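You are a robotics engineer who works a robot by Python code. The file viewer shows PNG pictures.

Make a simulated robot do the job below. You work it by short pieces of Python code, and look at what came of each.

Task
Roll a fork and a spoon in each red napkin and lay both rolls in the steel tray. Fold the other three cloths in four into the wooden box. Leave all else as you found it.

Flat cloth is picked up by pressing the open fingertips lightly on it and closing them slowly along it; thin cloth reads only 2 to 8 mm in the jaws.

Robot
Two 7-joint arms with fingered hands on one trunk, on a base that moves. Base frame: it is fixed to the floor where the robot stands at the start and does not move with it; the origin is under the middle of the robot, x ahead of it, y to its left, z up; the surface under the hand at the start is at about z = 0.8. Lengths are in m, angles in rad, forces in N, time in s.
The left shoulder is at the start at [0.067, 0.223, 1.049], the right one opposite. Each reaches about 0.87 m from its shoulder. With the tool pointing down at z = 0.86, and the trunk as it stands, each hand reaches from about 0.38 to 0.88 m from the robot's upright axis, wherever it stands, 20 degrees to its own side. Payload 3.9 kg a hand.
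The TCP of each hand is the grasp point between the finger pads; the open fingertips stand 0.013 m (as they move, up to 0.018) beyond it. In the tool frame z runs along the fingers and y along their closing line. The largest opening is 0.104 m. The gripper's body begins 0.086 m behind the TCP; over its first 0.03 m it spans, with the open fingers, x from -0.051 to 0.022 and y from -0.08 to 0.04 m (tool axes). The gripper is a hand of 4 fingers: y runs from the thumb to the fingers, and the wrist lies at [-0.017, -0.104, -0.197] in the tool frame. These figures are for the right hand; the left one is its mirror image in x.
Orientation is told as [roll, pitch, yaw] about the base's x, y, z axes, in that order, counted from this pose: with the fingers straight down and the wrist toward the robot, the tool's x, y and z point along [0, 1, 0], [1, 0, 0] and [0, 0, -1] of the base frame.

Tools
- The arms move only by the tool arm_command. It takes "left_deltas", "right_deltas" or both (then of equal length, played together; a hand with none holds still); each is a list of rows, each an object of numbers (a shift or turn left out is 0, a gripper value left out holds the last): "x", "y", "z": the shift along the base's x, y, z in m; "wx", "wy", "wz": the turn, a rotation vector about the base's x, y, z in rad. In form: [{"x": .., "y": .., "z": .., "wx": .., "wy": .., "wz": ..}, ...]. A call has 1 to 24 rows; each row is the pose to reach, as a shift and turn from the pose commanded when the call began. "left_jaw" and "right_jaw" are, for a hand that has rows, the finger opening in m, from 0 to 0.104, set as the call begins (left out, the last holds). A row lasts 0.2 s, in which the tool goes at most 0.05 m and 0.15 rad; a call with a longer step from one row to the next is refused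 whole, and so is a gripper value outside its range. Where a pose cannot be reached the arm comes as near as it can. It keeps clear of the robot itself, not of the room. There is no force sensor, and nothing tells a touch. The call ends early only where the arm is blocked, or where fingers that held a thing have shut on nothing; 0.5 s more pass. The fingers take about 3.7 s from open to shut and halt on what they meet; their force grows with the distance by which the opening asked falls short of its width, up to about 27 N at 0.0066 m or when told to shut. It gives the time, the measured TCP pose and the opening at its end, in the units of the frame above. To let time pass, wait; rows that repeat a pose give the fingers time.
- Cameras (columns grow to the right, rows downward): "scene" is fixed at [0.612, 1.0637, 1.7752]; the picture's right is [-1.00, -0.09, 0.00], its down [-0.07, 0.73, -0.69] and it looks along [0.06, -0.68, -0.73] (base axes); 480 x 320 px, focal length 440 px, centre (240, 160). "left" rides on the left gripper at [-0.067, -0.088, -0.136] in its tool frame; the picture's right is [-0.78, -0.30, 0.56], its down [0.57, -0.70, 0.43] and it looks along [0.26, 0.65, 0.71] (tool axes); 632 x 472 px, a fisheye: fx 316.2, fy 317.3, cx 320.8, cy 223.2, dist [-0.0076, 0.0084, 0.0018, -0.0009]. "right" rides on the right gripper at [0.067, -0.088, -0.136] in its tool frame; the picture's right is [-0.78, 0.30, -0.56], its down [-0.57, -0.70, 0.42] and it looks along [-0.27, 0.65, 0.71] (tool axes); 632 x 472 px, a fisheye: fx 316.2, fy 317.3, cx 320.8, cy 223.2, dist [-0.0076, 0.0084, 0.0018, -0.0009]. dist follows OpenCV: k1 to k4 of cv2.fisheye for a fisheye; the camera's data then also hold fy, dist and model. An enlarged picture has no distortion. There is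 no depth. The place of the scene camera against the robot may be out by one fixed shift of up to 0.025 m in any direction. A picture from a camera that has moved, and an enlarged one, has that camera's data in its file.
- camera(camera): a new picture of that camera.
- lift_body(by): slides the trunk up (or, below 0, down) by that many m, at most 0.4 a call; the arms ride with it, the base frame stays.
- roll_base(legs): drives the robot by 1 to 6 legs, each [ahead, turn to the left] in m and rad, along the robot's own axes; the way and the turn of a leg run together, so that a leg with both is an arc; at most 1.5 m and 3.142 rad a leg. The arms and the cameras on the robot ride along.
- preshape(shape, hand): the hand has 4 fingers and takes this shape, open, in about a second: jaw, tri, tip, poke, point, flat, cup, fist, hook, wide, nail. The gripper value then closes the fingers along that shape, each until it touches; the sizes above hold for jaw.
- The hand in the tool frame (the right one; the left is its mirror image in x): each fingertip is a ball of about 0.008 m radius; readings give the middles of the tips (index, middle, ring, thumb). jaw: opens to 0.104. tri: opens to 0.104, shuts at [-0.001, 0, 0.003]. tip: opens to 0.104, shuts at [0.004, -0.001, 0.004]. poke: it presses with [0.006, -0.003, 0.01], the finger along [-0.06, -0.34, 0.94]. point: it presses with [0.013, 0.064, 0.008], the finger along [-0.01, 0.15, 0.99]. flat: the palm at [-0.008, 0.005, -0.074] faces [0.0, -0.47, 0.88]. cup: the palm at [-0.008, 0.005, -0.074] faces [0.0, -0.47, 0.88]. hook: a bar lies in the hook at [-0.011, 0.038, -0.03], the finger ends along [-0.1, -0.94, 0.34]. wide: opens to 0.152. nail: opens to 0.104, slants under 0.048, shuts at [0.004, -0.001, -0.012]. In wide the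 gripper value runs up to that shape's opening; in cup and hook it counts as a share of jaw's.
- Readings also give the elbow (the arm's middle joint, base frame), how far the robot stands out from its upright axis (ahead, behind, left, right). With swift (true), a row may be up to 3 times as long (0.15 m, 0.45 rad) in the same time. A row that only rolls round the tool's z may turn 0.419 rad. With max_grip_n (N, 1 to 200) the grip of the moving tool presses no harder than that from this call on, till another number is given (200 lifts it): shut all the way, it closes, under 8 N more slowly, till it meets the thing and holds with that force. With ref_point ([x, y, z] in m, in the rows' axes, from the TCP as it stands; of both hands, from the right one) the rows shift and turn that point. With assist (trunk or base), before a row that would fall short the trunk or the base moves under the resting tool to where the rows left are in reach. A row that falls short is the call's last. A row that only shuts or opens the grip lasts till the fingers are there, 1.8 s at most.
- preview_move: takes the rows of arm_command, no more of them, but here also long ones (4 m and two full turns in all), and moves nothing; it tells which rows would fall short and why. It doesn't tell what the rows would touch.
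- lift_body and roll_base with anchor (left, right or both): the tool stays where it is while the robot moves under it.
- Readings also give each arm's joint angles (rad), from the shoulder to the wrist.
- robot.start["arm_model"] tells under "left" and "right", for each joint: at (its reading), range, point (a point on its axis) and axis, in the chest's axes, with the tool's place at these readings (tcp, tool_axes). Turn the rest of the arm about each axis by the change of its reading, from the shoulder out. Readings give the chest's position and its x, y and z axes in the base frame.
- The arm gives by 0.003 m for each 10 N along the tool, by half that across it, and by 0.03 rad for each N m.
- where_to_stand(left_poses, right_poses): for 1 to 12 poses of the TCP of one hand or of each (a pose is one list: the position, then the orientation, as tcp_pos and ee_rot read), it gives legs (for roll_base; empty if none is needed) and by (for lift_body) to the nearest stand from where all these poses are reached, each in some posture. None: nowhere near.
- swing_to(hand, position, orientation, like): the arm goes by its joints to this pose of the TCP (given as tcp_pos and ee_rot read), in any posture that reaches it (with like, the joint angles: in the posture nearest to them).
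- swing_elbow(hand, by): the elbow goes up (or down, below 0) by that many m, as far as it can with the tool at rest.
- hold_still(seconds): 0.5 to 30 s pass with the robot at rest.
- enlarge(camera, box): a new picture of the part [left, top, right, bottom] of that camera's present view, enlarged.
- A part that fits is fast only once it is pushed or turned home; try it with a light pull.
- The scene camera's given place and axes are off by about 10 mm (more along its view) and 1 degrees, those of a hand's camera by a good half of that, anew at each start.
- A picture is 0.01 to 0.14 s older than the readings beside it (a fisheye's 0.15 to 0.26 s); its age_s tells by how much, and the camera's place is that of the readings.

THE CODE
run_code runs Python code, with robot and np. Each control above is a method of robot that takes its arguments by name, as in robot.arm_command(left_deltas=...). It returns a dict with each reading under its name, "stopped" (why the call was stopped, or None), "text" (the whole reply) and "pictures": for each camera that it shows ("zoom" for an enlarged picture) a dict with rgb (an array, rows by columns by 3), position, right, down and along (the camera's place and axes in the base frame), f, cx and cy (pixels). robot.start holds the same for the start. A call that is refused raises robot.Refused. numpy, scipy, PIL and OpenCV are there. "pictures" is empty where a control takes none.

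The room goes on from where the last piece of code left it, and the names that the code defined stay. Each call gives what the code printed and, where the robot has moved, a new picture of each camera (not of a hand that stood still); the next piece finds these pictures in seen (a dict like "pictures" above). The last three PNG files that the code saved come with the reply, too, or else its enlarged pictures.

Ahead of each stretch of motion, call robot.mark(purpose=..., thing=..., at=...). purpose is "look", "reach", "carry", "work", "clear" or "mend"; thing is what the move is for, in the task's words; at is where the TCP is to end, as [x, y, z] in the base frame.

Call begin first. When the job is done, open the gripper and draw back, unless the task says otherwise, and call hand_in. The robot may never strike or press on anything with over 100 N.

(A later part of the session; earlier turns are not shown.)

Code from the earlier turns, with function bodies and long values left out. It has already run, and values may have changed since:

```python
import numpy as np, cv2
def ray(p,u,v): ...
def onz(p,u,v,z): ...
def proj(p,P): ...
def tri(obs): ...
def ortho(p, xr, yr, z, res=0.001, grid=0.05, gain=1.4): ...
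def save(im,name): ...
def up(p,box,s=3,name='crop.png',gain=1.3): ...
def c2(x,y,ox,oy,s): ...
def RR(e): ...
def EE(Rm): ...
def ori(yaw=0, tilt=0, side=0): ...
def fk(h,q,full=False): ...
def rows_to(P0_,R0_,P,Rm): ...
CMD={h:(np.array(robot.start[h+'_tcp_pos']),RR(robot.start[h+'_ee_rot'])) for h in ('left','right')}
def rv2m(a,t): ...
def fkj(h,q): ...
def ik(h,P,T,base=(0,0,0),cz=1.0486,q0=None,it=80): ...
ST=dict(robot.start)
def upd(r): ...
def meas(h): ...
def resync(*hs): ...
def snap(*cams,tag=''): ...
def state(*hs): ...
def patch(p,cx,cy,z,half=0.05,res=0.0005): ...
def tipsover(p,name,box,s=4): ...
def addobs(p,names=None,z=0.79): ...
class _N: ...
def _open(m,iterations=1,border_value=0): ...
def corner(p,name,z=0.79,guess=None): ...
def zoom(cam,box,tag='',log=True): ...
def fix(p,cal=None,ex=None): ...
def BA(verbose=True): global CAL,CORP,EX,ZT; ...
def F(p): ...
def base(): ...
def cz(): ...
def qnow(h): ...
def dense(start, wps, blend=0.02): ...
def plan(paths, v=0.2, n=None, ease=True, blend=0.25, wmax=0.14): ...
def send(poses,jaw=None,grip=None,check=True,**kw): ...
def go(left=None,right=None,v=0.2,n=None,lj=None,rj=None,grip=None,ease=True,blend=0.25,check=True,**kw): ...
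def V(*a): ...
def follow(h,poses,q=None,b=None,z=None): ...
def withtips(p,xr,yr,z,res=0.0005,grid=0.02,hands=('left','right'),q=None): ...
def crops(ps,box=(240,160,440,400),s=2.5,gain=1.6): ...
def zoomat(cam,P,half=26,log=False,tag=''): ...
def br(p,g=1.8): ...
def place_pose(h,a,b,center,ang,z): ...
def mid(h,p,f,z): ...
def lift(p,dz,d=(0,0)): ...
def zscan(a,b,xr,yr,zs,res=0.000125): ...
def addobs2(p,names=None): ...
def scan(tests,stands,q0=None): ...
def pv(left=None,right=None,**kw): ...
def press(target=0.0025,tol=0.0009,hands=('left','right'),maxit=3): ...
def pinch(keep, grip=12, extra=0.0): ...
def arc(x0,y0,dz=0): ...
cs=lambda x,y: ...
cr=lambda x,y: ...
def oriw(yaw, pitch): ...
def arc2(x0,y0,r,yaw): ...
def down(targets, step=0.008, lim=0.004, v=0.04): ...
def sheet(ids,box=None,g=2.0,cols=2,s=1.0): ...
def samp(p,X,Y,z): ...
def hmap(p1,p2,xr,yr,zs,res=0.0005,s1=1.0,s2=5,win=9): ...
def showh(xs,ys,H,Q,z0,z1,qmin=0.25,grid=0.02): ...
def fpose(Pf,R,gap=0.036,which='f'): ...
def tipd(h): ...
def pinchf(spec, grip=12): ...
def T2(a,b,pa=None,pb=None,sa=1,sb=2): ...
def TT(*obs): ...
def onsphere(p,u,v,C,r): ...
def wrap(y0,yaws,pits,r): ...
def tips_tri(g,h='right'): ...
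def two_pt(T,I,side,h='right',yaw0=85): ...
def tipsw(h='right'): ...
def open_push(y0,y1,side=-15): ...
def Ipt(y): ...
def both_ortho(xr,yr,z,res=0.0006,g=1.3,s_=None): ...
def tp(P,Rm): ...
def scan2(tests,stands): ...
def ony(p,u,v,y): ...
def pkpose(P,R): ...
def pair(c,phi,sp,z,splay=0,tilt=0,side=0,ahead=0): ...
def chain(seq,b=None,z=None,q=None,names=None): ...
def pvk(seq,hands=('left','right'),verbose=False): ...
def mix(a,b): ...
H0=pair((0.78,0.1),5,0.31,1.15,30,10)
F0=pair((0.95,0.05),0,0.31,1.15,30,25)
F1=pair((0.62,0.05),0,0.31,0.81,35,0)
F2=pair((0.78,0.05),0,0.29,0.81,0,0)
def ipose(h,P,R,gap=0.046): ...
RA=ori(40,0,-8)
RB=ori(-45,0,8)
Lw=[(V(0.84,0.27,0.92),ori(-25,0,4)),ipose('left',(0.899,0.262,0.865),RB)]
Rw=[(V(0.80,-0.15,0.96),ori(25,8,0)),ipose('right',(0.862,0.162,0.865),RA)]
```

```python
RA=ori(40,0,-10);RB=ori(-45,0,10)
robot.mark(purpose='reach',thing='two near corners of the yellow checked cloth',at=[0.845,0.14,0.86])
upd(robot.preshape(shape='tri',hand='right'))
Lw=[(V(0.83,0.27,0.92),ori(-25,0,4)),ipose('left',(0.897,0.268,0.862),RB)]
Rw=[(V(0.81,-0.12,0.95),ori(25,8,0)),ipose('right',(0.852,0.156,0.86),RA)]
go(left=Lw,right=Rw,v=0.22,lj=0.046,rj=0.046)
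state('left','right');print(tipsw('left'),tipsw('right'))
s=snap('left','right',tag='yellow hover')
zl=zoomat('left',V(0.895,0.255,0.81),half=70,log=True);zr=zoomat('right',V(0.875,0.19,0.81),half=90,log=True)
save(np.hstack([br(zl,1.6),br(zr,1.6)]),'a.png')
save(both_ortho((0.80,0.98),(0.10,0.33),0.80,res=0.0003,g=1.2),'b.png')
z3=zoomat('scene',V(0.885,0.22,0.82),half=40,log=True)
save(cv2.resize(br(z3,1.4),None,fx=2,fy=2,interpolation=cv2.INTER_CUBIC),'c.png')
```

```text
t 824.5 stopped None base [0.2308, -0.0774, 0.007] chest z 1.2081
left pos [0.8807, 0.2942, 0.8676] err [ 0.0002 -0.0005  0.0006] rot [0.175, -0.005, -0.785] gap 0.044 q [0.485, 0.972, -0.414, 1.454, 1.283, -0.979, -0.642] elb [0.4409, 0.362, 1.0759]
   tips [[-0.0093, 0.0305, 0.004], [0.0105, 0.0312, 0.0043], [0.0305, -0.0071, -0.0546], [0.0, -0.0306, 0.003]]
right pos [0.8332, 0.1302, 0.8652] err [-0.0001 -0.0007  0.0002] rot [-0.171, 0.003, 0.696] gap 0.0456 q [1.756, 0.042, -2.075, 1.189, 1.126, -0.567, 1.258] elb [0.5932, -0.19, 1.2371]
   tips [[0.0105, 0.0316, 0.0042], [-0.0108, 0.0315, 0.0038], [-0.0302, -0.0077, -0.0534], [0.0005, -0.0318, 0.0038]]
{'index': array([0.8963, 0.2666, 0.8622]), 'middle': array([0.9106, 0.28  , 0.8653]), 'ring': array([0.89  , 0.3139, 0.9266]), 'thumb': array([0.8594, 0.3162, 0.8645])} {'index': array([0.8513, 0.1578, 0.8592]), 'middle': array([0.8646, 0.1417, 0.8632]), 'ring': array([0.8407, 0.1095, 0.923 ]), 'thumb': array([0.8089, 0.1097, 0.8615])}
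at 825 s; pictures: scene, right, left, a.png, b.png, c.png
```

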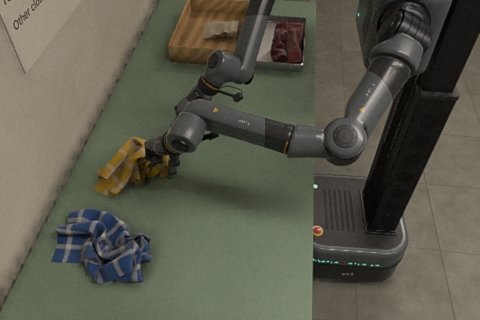

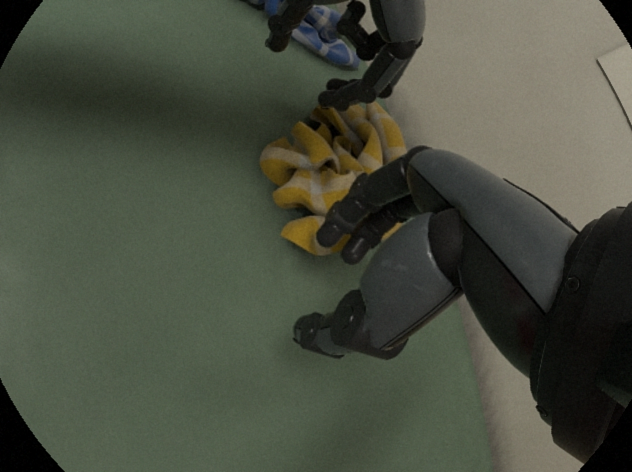

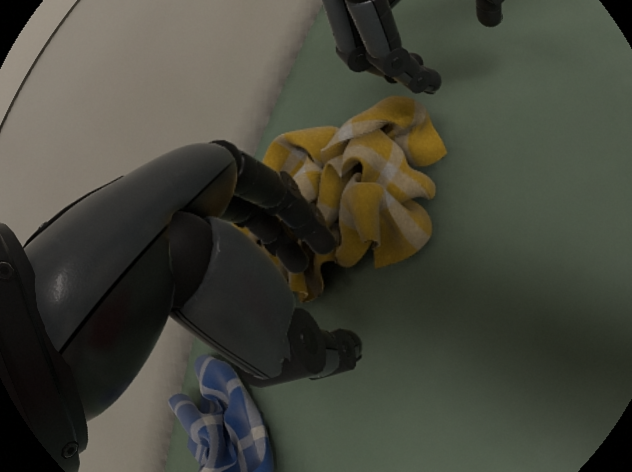

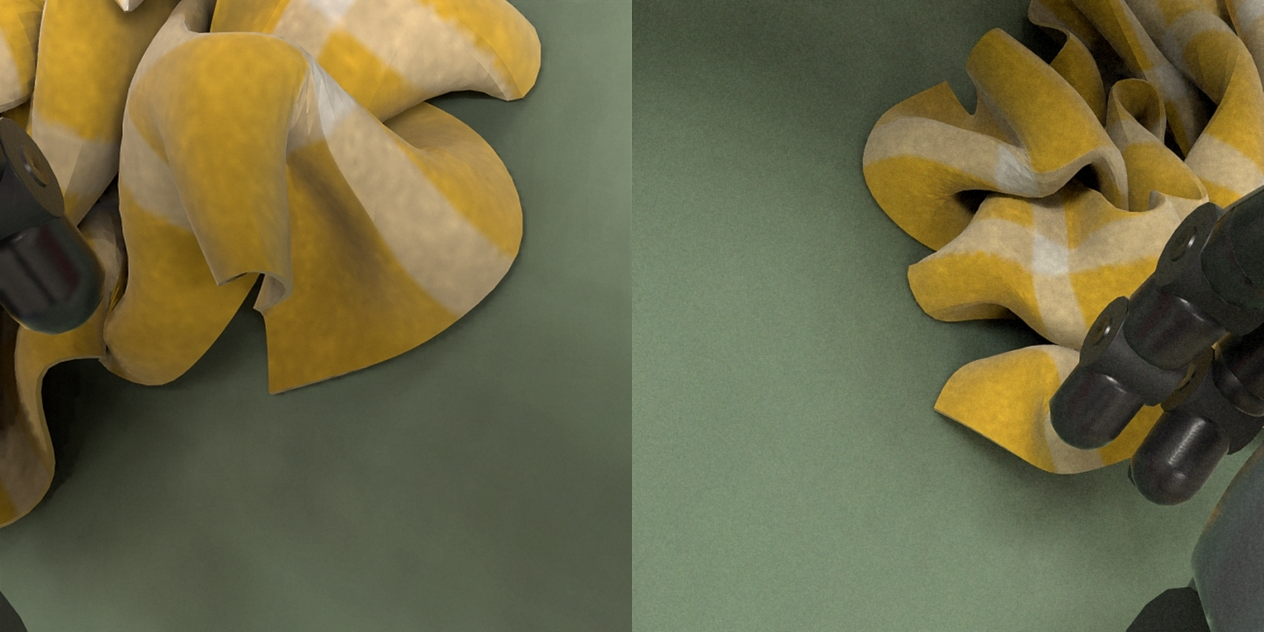

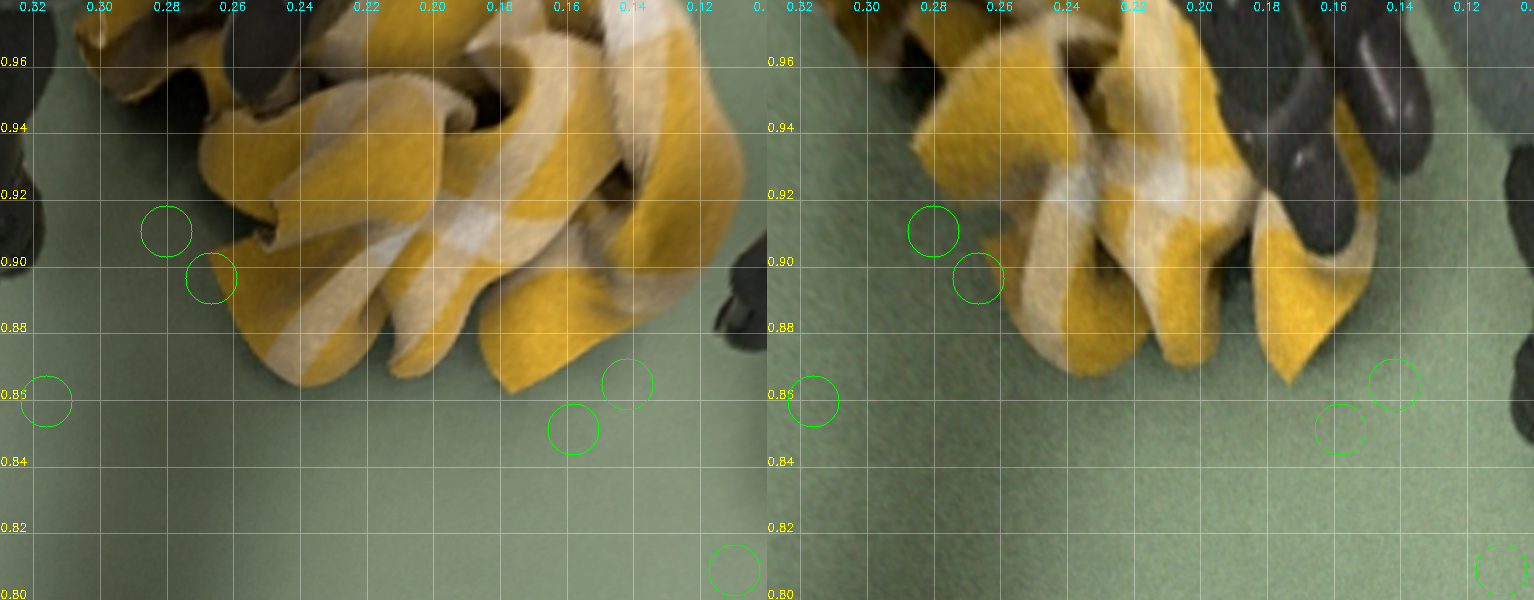

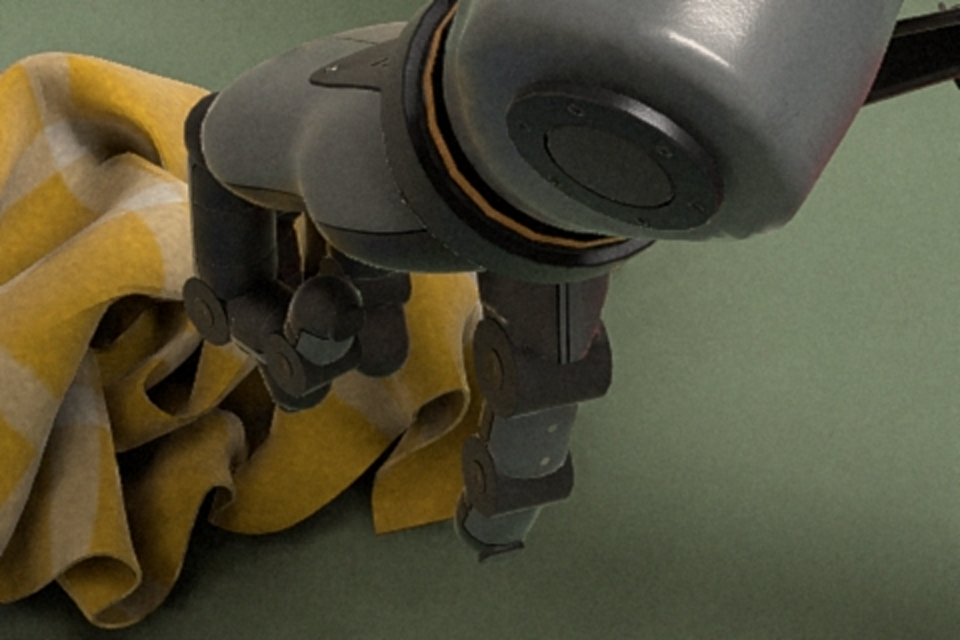

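```python
def ipose(h,P,R):
    t=V(*ST[h+'_fingertips'][0]);return (V(*P)-R@t,R)
robot.mark(purpose='reach',thing='two near corners of the yellow checked cloth',at=[0.855,0.146,0.811])
Lw=[ipose('left',(0.894,0.284,0.825),RB),ipose('left',(0.896,0.272,0.812),RB),ipose('left',(0.897,0.258,0.811),RB)]
Rw=[ipose('right',(0.858,0.165,0.828),RA),ipose('right',(0.868,0.171,0.816),RA),ipose('right',(0.874,0.173,0.813),RA)]
go(left=Lw,right=Rw,v=0.08)
go(left=ipose('left',(0.897,0.258,0.8035),RB),right=ipose('right',(0.874,0.173,0.8055),RA),v=0.04,ease=False)
state('left','right');print(tipsw('left'),tipsw('right'))
s=snap('left','right',tag='yellow touch')
zl=zoomat('left',V(0.895,0.255,0.81),half=80,log=True);zr=zoomat('right',V(0.875,0.175,0.81),half=80,log=True)
save(np.hstack([br(zl,1.6),br(zr,1.6)]),'a.png')
```

```text
t 826.7 stopped None base [0.2308, -0.0774, 0.007] chest z 1.2106
left pos [0.8811, 0.285, 0.8104] err [-0.0003 -0.0006  0.0013] rot [0.176, -0.005, -0.785] gap 0.0442 q [0.475, 0.887, -0.471, 1.351, 1.248, -0.885, -0.702] elb [0.4449, 0.3449, 1.0569]
   tips [[-0.0093, 0.0305, 0.004], [0.0105, 0.0312, 0.0043], [0.0305, -0.0071, -0.0546], [0.0, -0.0306, 0.003]]
right pos [0.8555, 0.1454, 0.8135] err [-0.0005  0.0001  0.002 ] rot [-0.171, 0.0, 0.698] gap 0.0456 q [1.489, -0.141, -1.974, 0.773, 1.138, -0.576, 0.969] elb [0.5701, -0.1649, 1.154]
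   tips [[0.0094, 0.0303, 0.0038], [-0.0108, 0.0315, 0.0038], [-0.0302, -0.0077, -0.0534], [0.0005, -0.0318, 0.0038]]
{'index': array([0.8967, 0.2574, 0.805 ]), 'middle': array([0.911 , 0.2708, 0.8082]), 'ring': array([0.8903, 0.3047, 0.8695]), 'thumb': array([0.8598, 0.307 , 0.8073])} {'index': array([0.8732, 0.1715, 0.8082]), 'middle': array([0.8869, 0.157 , 0.8116]), 'ring': array([0.8629, 0.1246, 0.8713]), 'thumb': array([0.8312, 0.1248, 0.8097])}
at 827 s; pictures: scene, right, left, a.png
```

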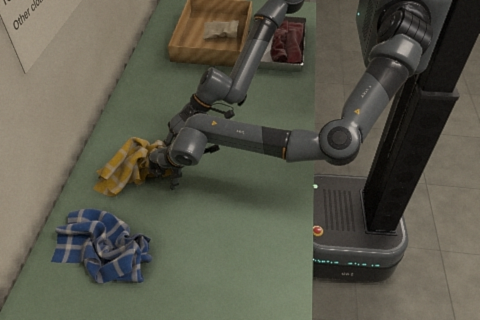

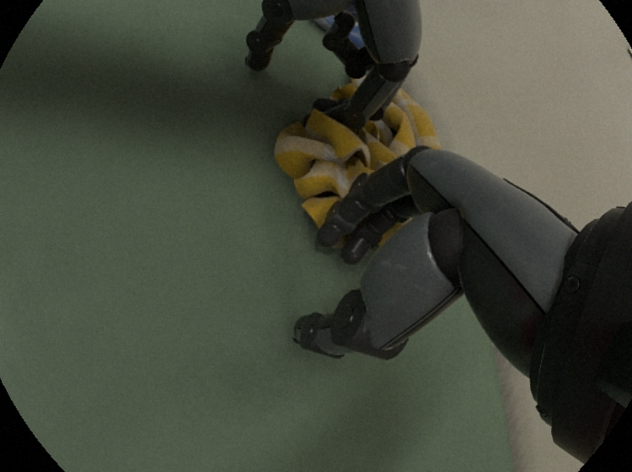

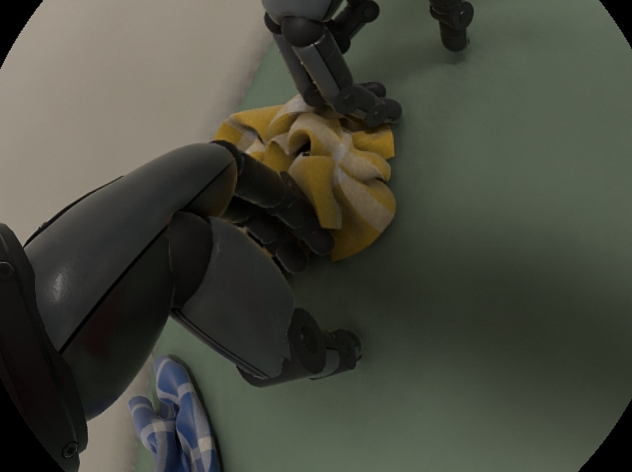

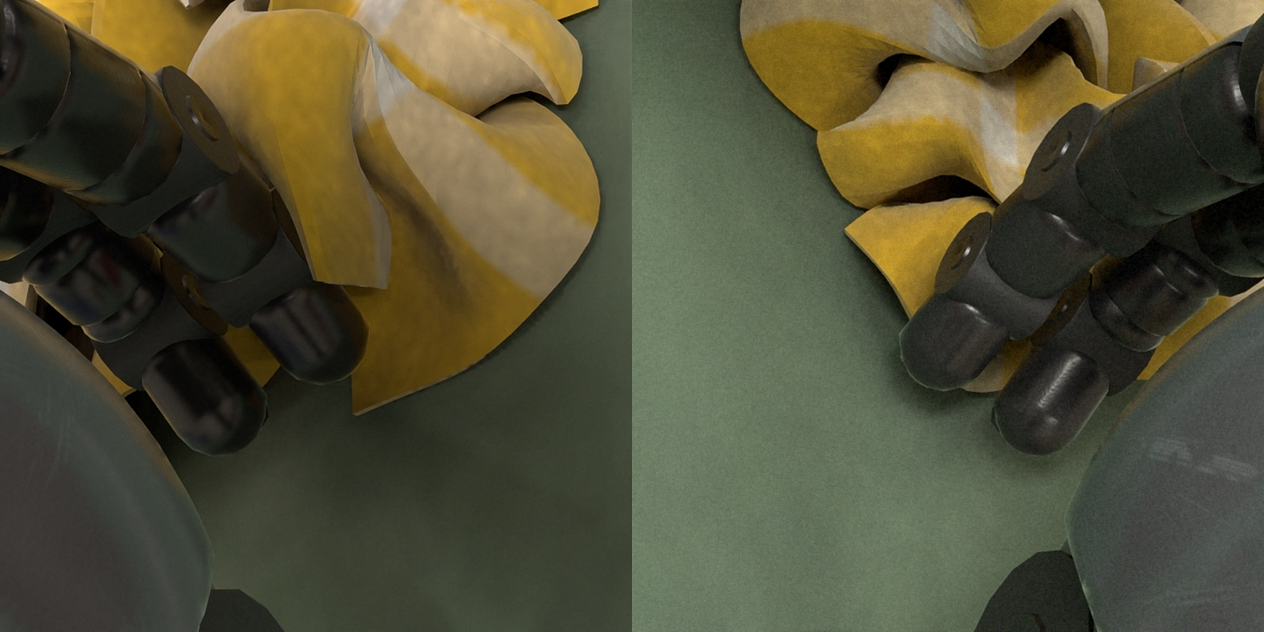

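```python
zl2=zoomat('left',V(0.88,0.20,0.81),half=70,log=True);zr2=zoomat('right',V(0.88,0.22,0.81),half=70,log=True)
save(np.hstack([br(zl2,1.7),br(zr2,1.7)]),'a.png')
save(br({'rgb':np.hstack([withtips(zl,(0.83,0.95),(0.19,0.31),0.799,res=0.0002,q=fix(zl)),withtips(zr,(0.83,0.95),(0.12,0.24),0.799,res=0.0002,q=fix(zr))])},1.2),'b.png')
z3=zoomat('scene',V(0.885,0.24,0.81),half=30,log=True)
save(cv2.resize(br(z3,1.6),None,fx=2,fy=2,interpolation=cv2.INTER_CUBIC),'c.png')
```

```text
at 827 s; pictures: a.png, b.png, c.png
```

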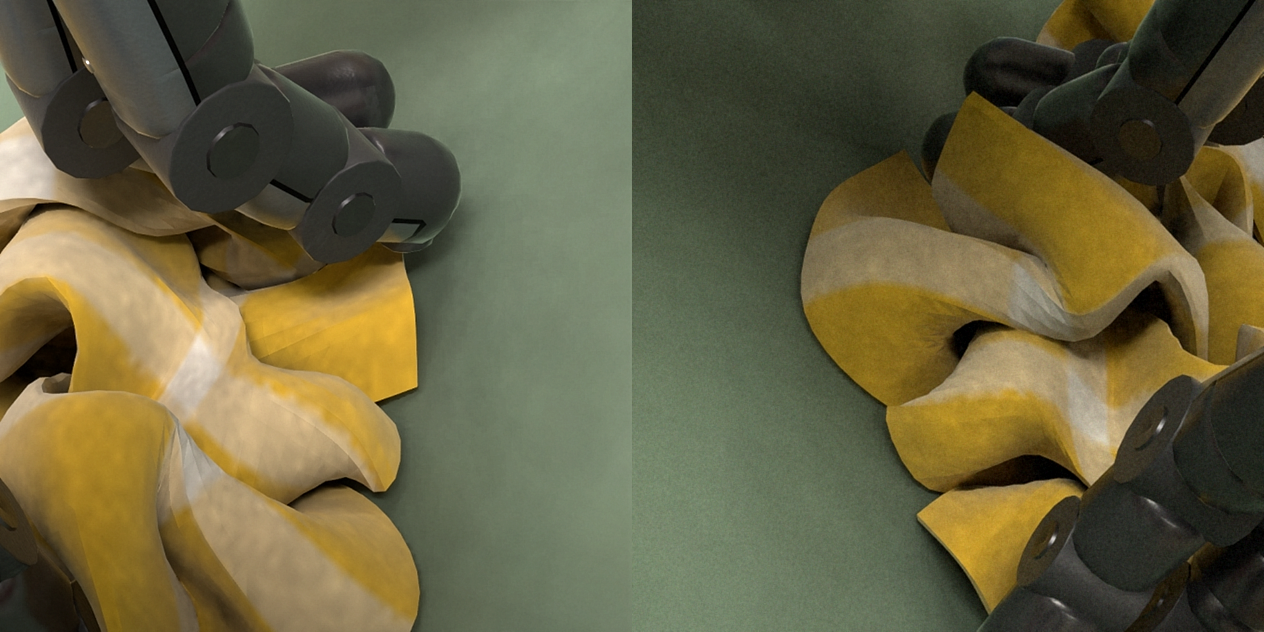

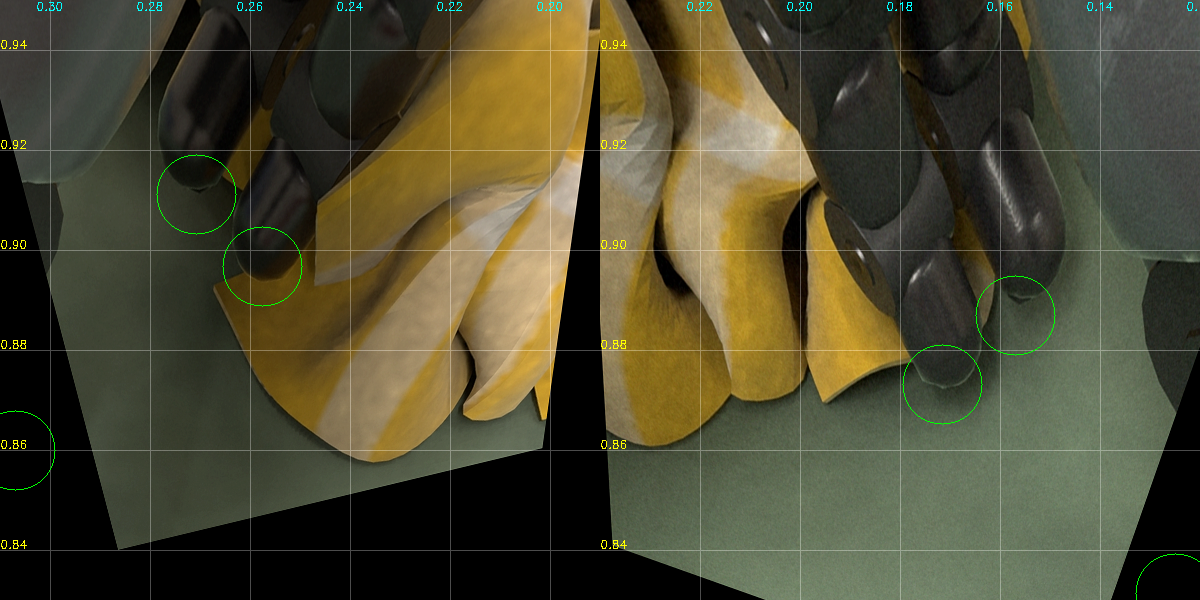

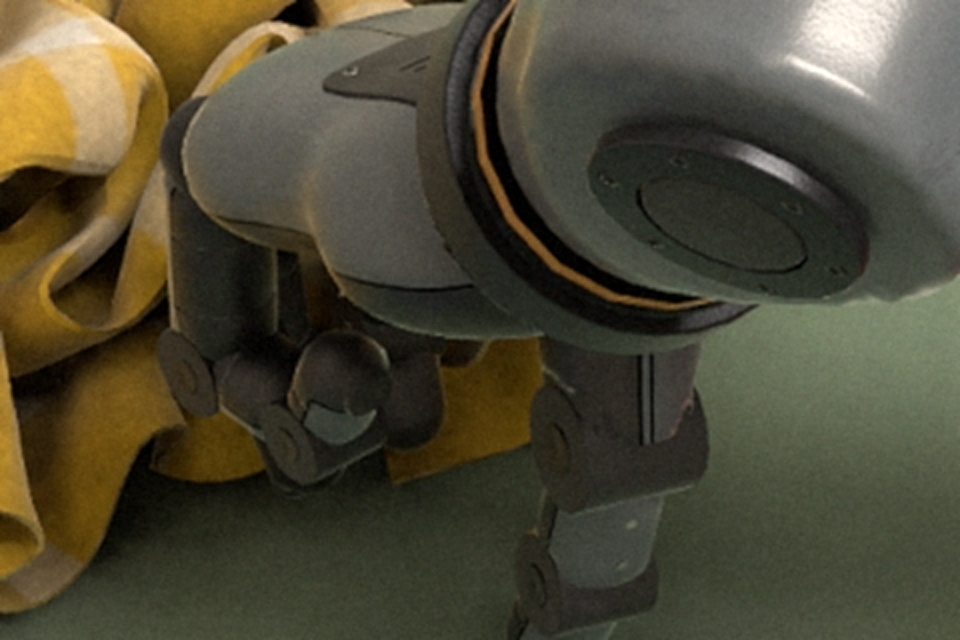

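```python
robot.mark(purpose='work',thing='draw out the two near corners of the yellow checked cloth',at=[0.825,0.13,0.811])
Pl,Rl=CMD['left'];Pr,Rr=CMD['right']
go(left=[(Pl+V(-0.002,0.004,-0.001),Rl),(Pl+V(-0.006,0.030,-0.001),Rl)],right=[(Pr+V(-0.005,-0.001,0),Rr),(Pr+V(-0.030,-0.010,0),Rr)],v=0.04)
state('left','right')
s=snap('left','right',tag='yellow drag1')
zl=zoomat('left',V(0.885,0.25,0.81),half=90,log=True);zr=zoomat('right',V(0.865,0.175,0.81),half=90,log=True)
save(np.hstack([br(zl,1.7),br(zr,1.7)]),'a.png')
save(br({'rgb':np.hstack([withtips(zl,(0.82,0.95),(0.19,0.32),0.799,res=0.0002,q=fix(zl)),withtips(zr,(0.82,0.95),(0.11,0.24),0.799,res=0.0002,q=fix(zr))])},1.2),'b.png')
```

```text
t 828.2 stopped None base [0.2308, -0.0774, 0.007] chest z 1.2108
left pos [0.8753, 0.3147, 0.8104] err [-0.0001 -0.0009  0.0023] rot [0.176, -0.009, -0.786] gap 0.0452 q [0.464, 0.911, -0.436, 1.306, 1.319, -0.894, -0.794] elb [0.441, 0.351, 1.062]
   tips [[-0.0093, 0.0305, 0.004], [0.0105, 0.0312, 0.0043], [0.0305, -0.0071, -0.0546], [-0.0005, -0.0324, 0.0027]]
right pos [0.8261, 0.1351, 0.8129] err [ 0.0001 -0.0002  0.0014] rot [-0.171, -0.003, 0.696] gap 0.046 q [1.419, 0.005, -1.833, 1.028, 0.84, -0.703, 1.105] elb [0.586, -0.2051, 1.1491]
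   tips [[0.0094, 0.0303, 0.0038], [-0.0108, 0.0315, 0.0038], [-0.0302, -0.0077, -0.0534], [0.0005, -0.0318, 0.0038]]
at 828 s; pictures: scene, right, left, a.png, b.png
```

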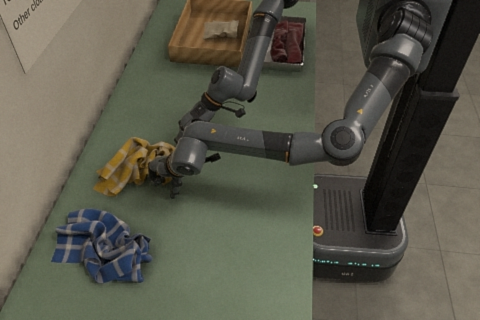

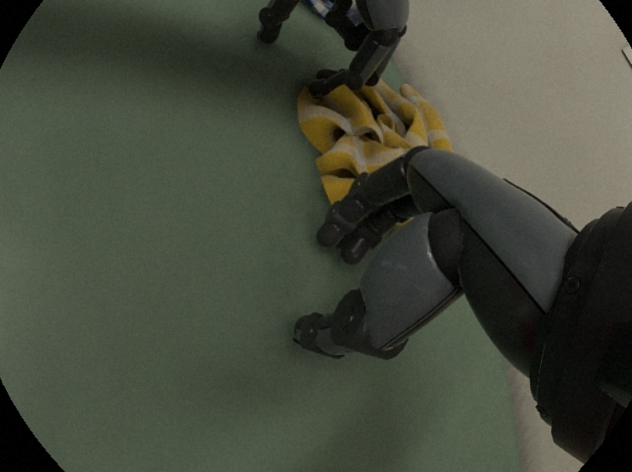

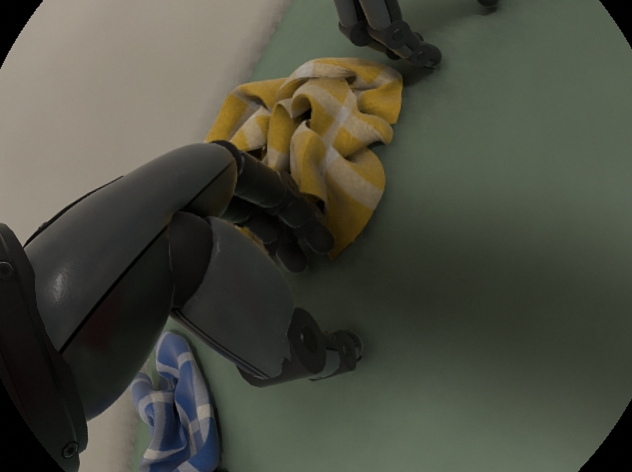

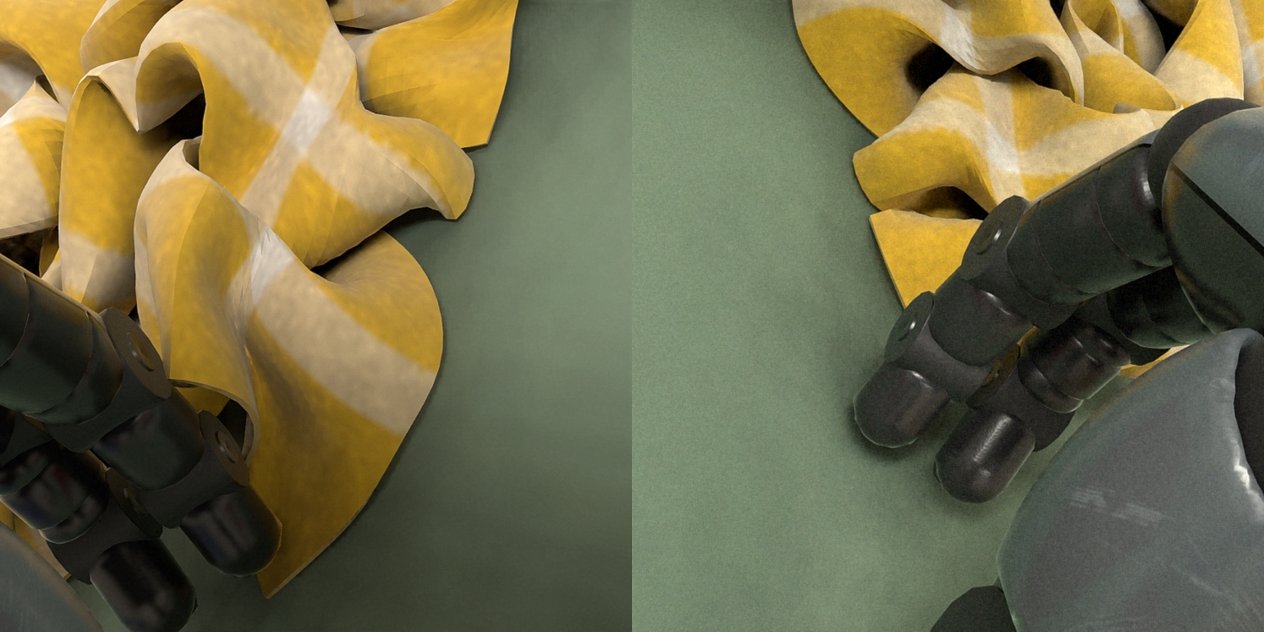

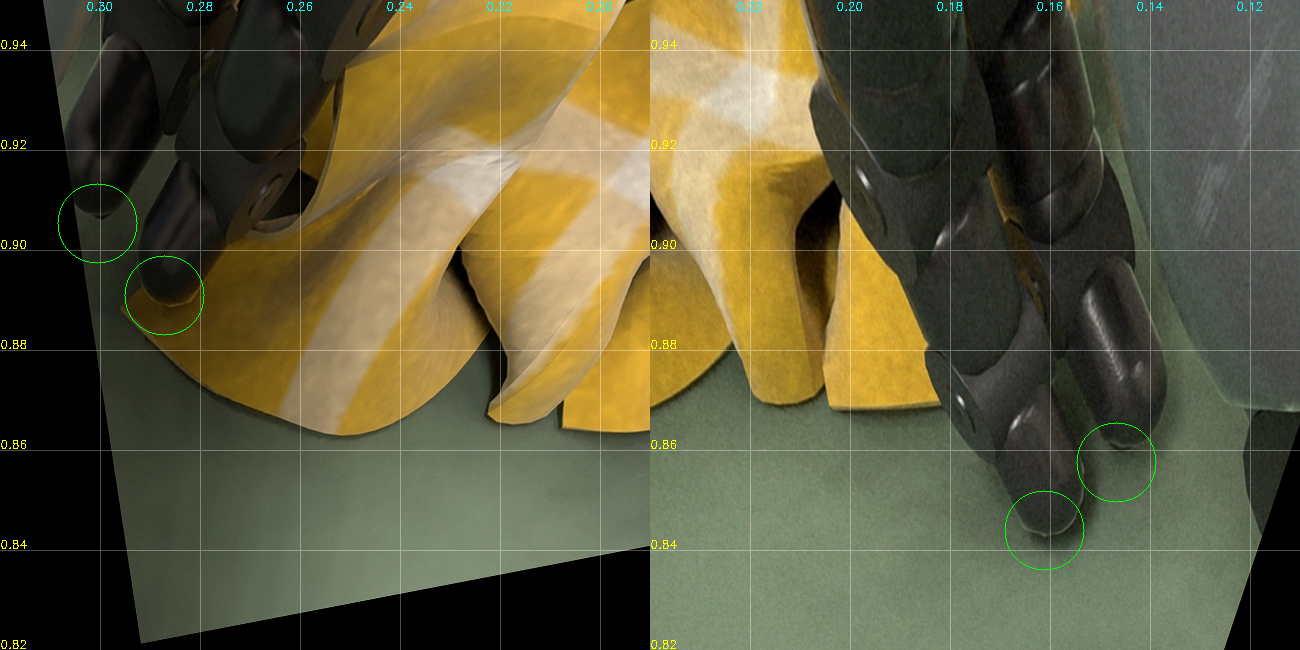

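```python
RB2=ori(-55,0,10);RA2=ori(28,0,-10)
go(left=[ipose('left',(0.880,0.315,0.8027),RB),ipose('left',(0.850,0.345,0.8027),RB2)],right=[ipose('right',(0.842,0.163,0.835),RA),ipose('right',(0.855,0.18,0.86),RA2)],v=0.07)
state('left','right')
s=snap('left','right',tag='yellow drag2')
zl=zoomat('left',V(0.87,0.29,0.81),half=110,log=True);zr=zoomat('right',V(0.875,0.22,0.81),half=90,log=True)
save(np.hstack([br(zl,1.7),br(zr,1.7)]),'a.png')
save(both_ortho((0.80,0.98),(0.13,0.39),0.799,res=0.0003,g=1.2),'b.png')
z3=zoomat('scene',V(0.885,0.27,0.81),half=44,log=True)
save(cv2.resize(br(z3,1.6),None,fx=2,fy=2,interpolation=cv2.INTER_CUBIC),'c.png')
```

```text
t 830.0 stopped None base [0.2308, -0.0774, 0.007] chest z 1.2108
left pos [0.839, 0.3744, 0.8099] err [-0.0004 -0.0004  0.0016] rot [0.175, -0.009, -0.965] gap 0.0458 q [0.428, 0.976, -0.33, 1.196, 1.56, -1.044, -1.201] elb [0.4289, 0.366, 1.0741]
   tips [[-0.0093, 0.0302, 0.0044], [0.0105, 0.0312, 0.0043], [0.0305, -0.0071, -0.0546], [-0.0005, -0.0324, 0.0027]]
right pos [0.832, 0.157, 0.8659] err [-0.0003 -0.0012  0.0005] rot [-0.173, 0.004, 0.489] gap 0.0462 q [1.499, -0.084, -1.731, 0.949, 0.932, -0.918, 1.173] elb [0.5779, -0.1748, 1.1669]
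   tips [[0.0097, 0.0313, 0.0031], [-0.0108, 0.0315, 0.0038], [-0.0302, -0.0077, -0.0534], [0.0005, -0.0318, 0.0038]]
at 830 s; pictures: scene, right, left, a.png, b.png, c.png
```

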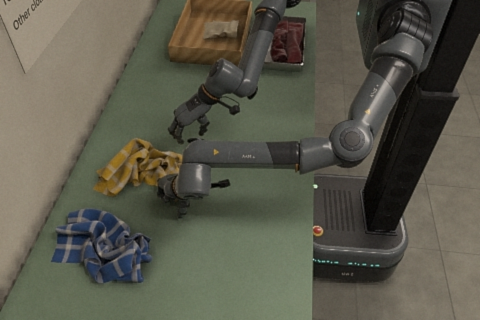

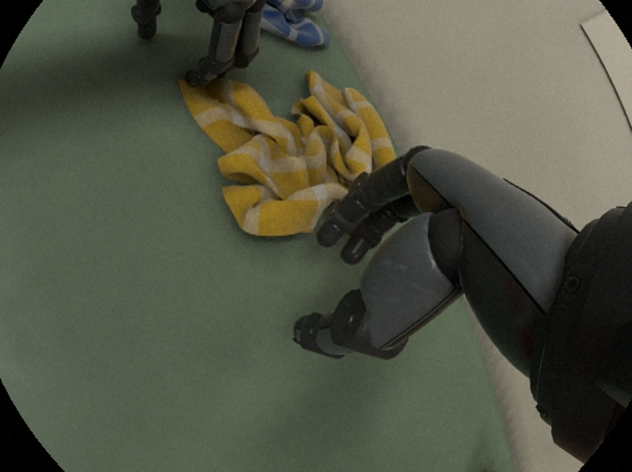

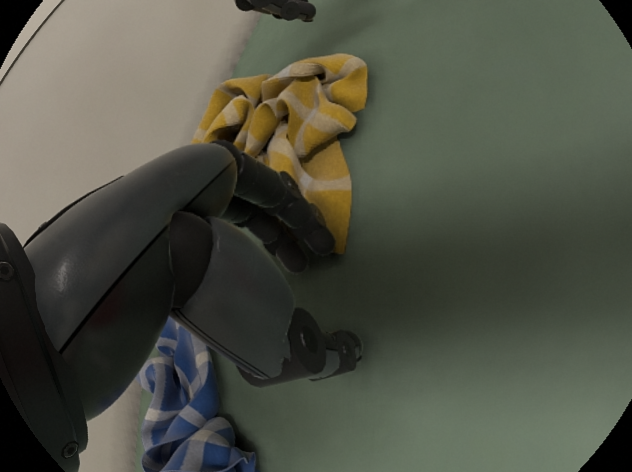

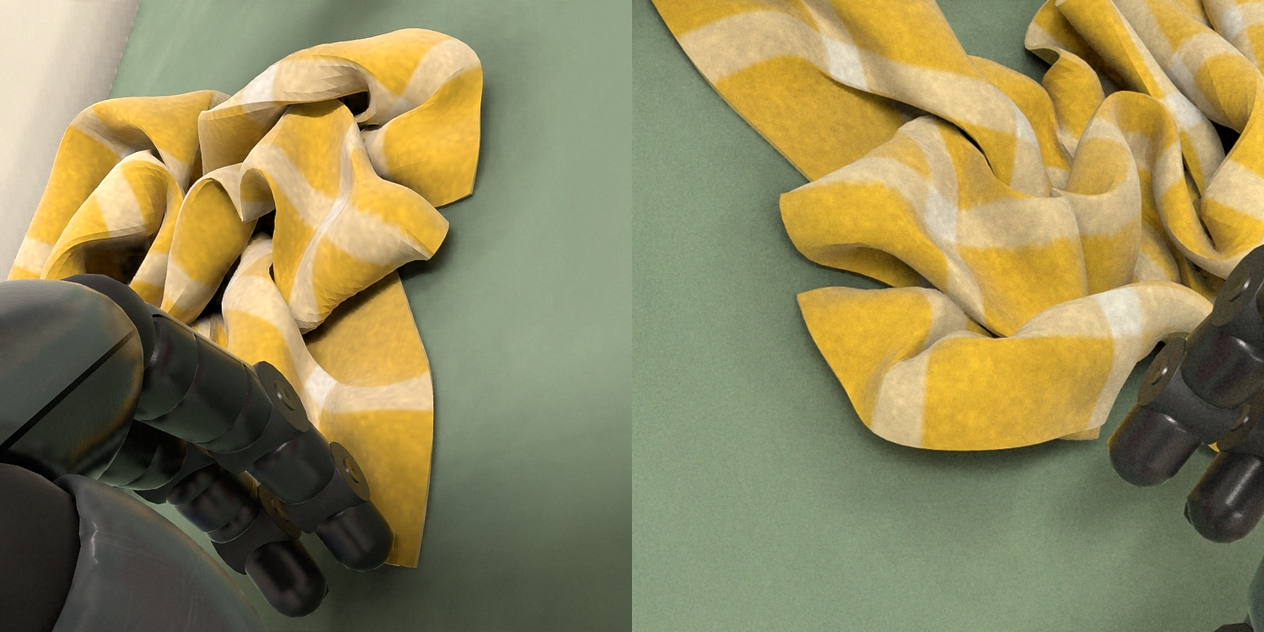

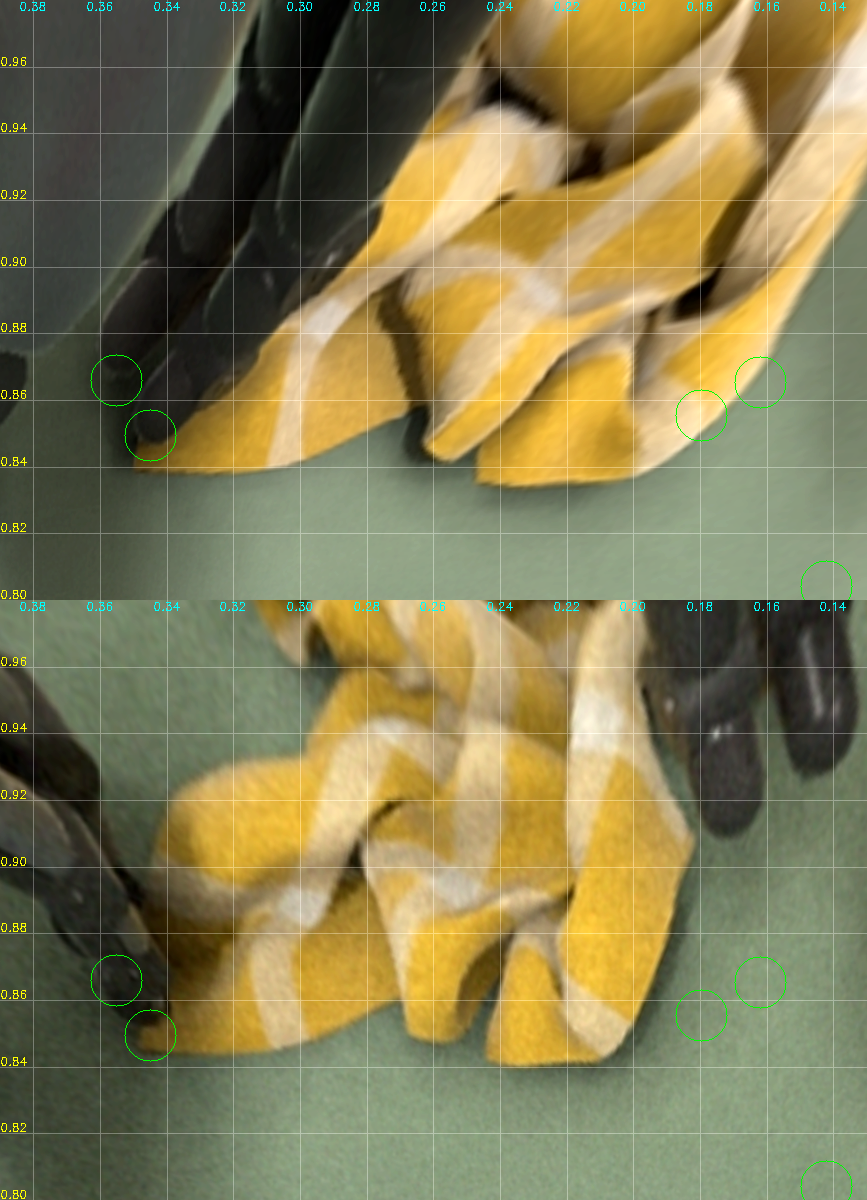

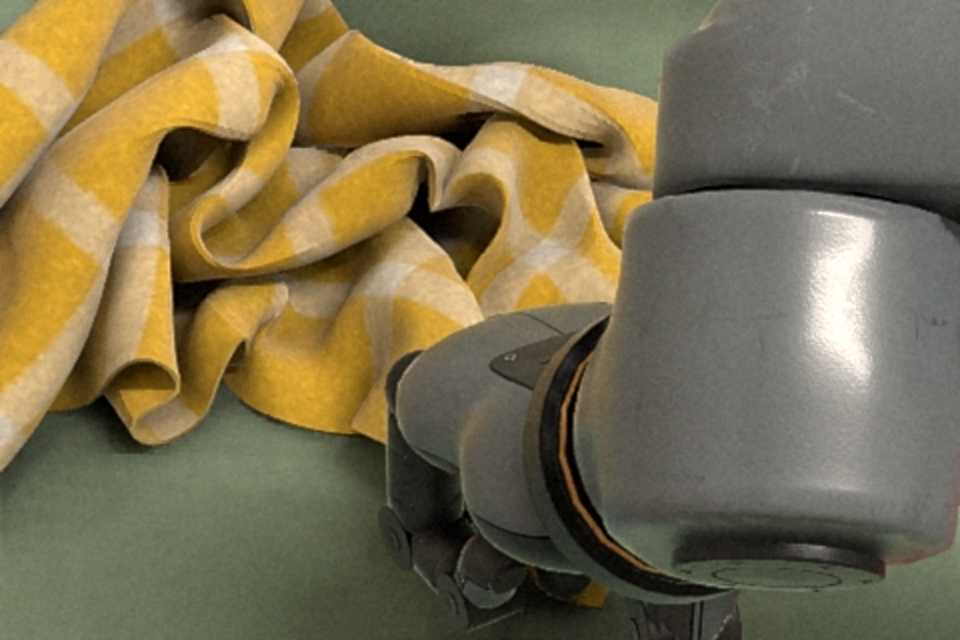

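```python
robot.mark(purpose='reach',thing='drawn-out corner of the yellow checked cloth',at=[0.864,0.32,0.807])
Rb=ori(-57,0,0);Rb5=ori(-57,8,0);th=V(0.8485,0.3415,0)
go(left=[ipose('left',(0.850,0.345,0.835),RB2),fpose(th+V(0,0,0.838),Rb5,0.036,'t'),fpose(th+V(0,0,0.815),Rb5,0.036,'t')],right=[(V(0.815,0.12,0.89),ori(25,5,0)),(V(0.79,0.07,0.91),ori(20,8,5)),(V(0.78,0.05,0.92),ori(20,8,8))],lj=0.036,rj=0.034,v=0.08)
state('left')
zl=zoomat('left',V(0.865,0.32,0.80),half=90,log=True);zr=zoomat('right',V(0.865,0.32,0.81),half=55,log=True)
save(np.hstack([br(zl,1.7),br(zr,1.7)]),'a.png')
save(br({'rgb':np.hstack([withtips(z,(0.81,0.93),(0.26,0.38),0.799,res=0.0002,q=fix(z)) for z in (zl,zr)])},1.2),'b.png')
```

```text
t 832.5 stopped None base [0.2308, -0.0774, 0.007] chest z 1.2116
left pos [0.8622, 0.3195, 0.8214] err [-0.0001 -0.0008 -0.0002] rot [0.002, -0.138, -0.998] gap 0.0368 q [0.6, 0.853, -0.321, 0.97, 1.667, -1.21, -1.251] elb [0.4748, 0.3351, 1.0751]
   tips [[-0.0089, 0.026, 0.004], [0.0106, 0.0257, 0.0043], [0.0305, -0.0071, -0.0546], [0.0001, -0.0263, 0.0022]]
at 833 s; pictures: scene, right, left, a.png, b.png
```

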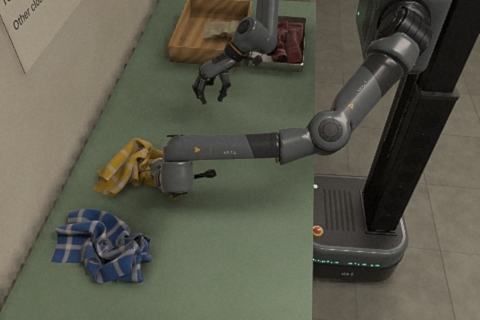

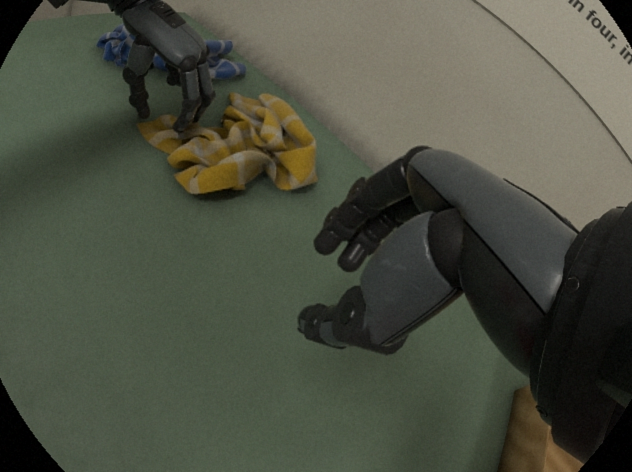

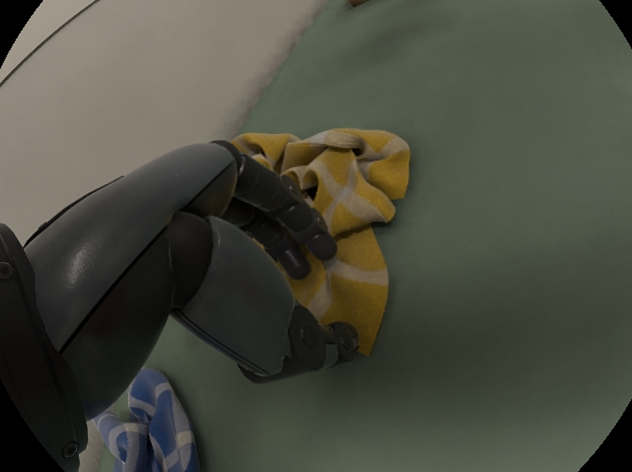

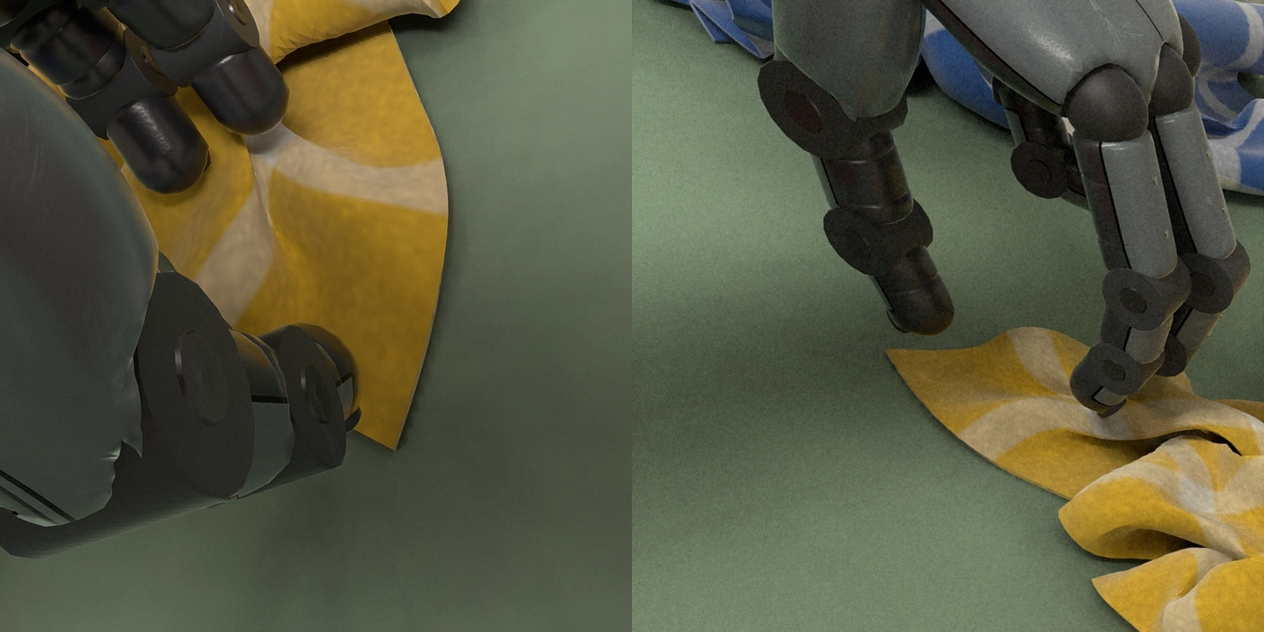

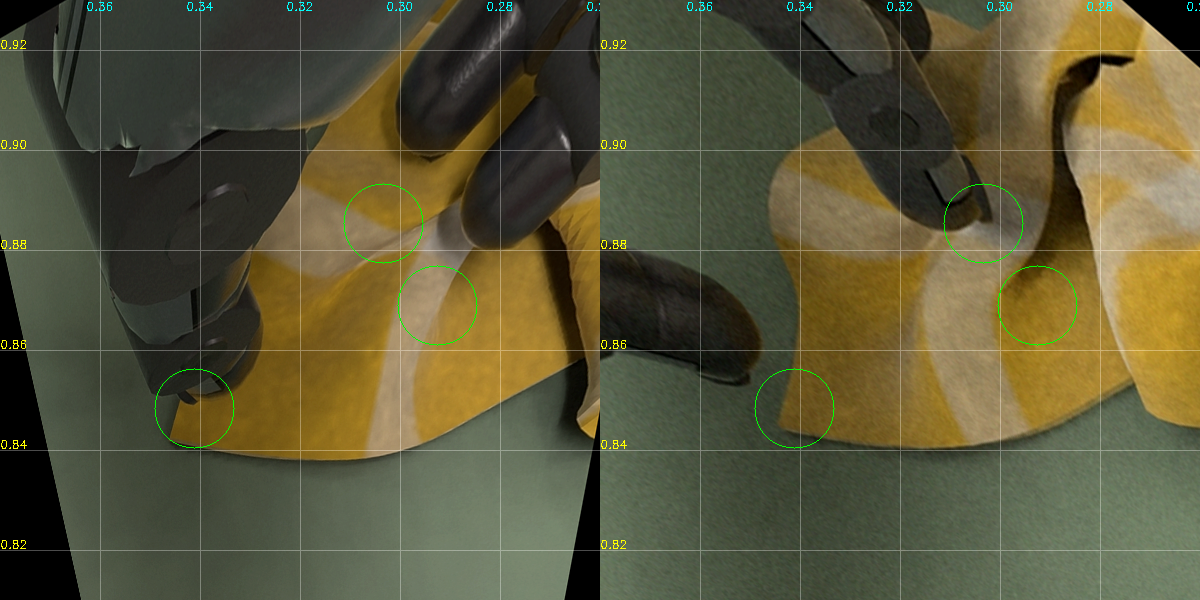

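```python
th=V(0.8485,0.3375,0);Rb=ori(-55,1,0)
go(left=[fpose(th+V(0,0,0.808),ori(-55,6,0),0.036,'t'),fpose(th+V(0,0,0.8035),Rb,0.036,'t')],v=0.04,ease=False)
press(hands=('left',))
pinchf({'left':('f',None)},grip=10)
zl=zoomat('left',meas('left')[0],half=80,log=True);zr=zoomat('right',meas('left')[0],half=45,log=True)
save(np.hstack([br(zl,1.7),br(zr,1.7)]),'a.png')
```

```text
press {'left': (np.float64(0.8091), np.float64(0.0021))}
left tips (np.float64(0.0136), np.float64(0.0138)) pos [0.8741, 0.3003, 0.8105]
at 836 s; pictures: scene, left, a.png
```

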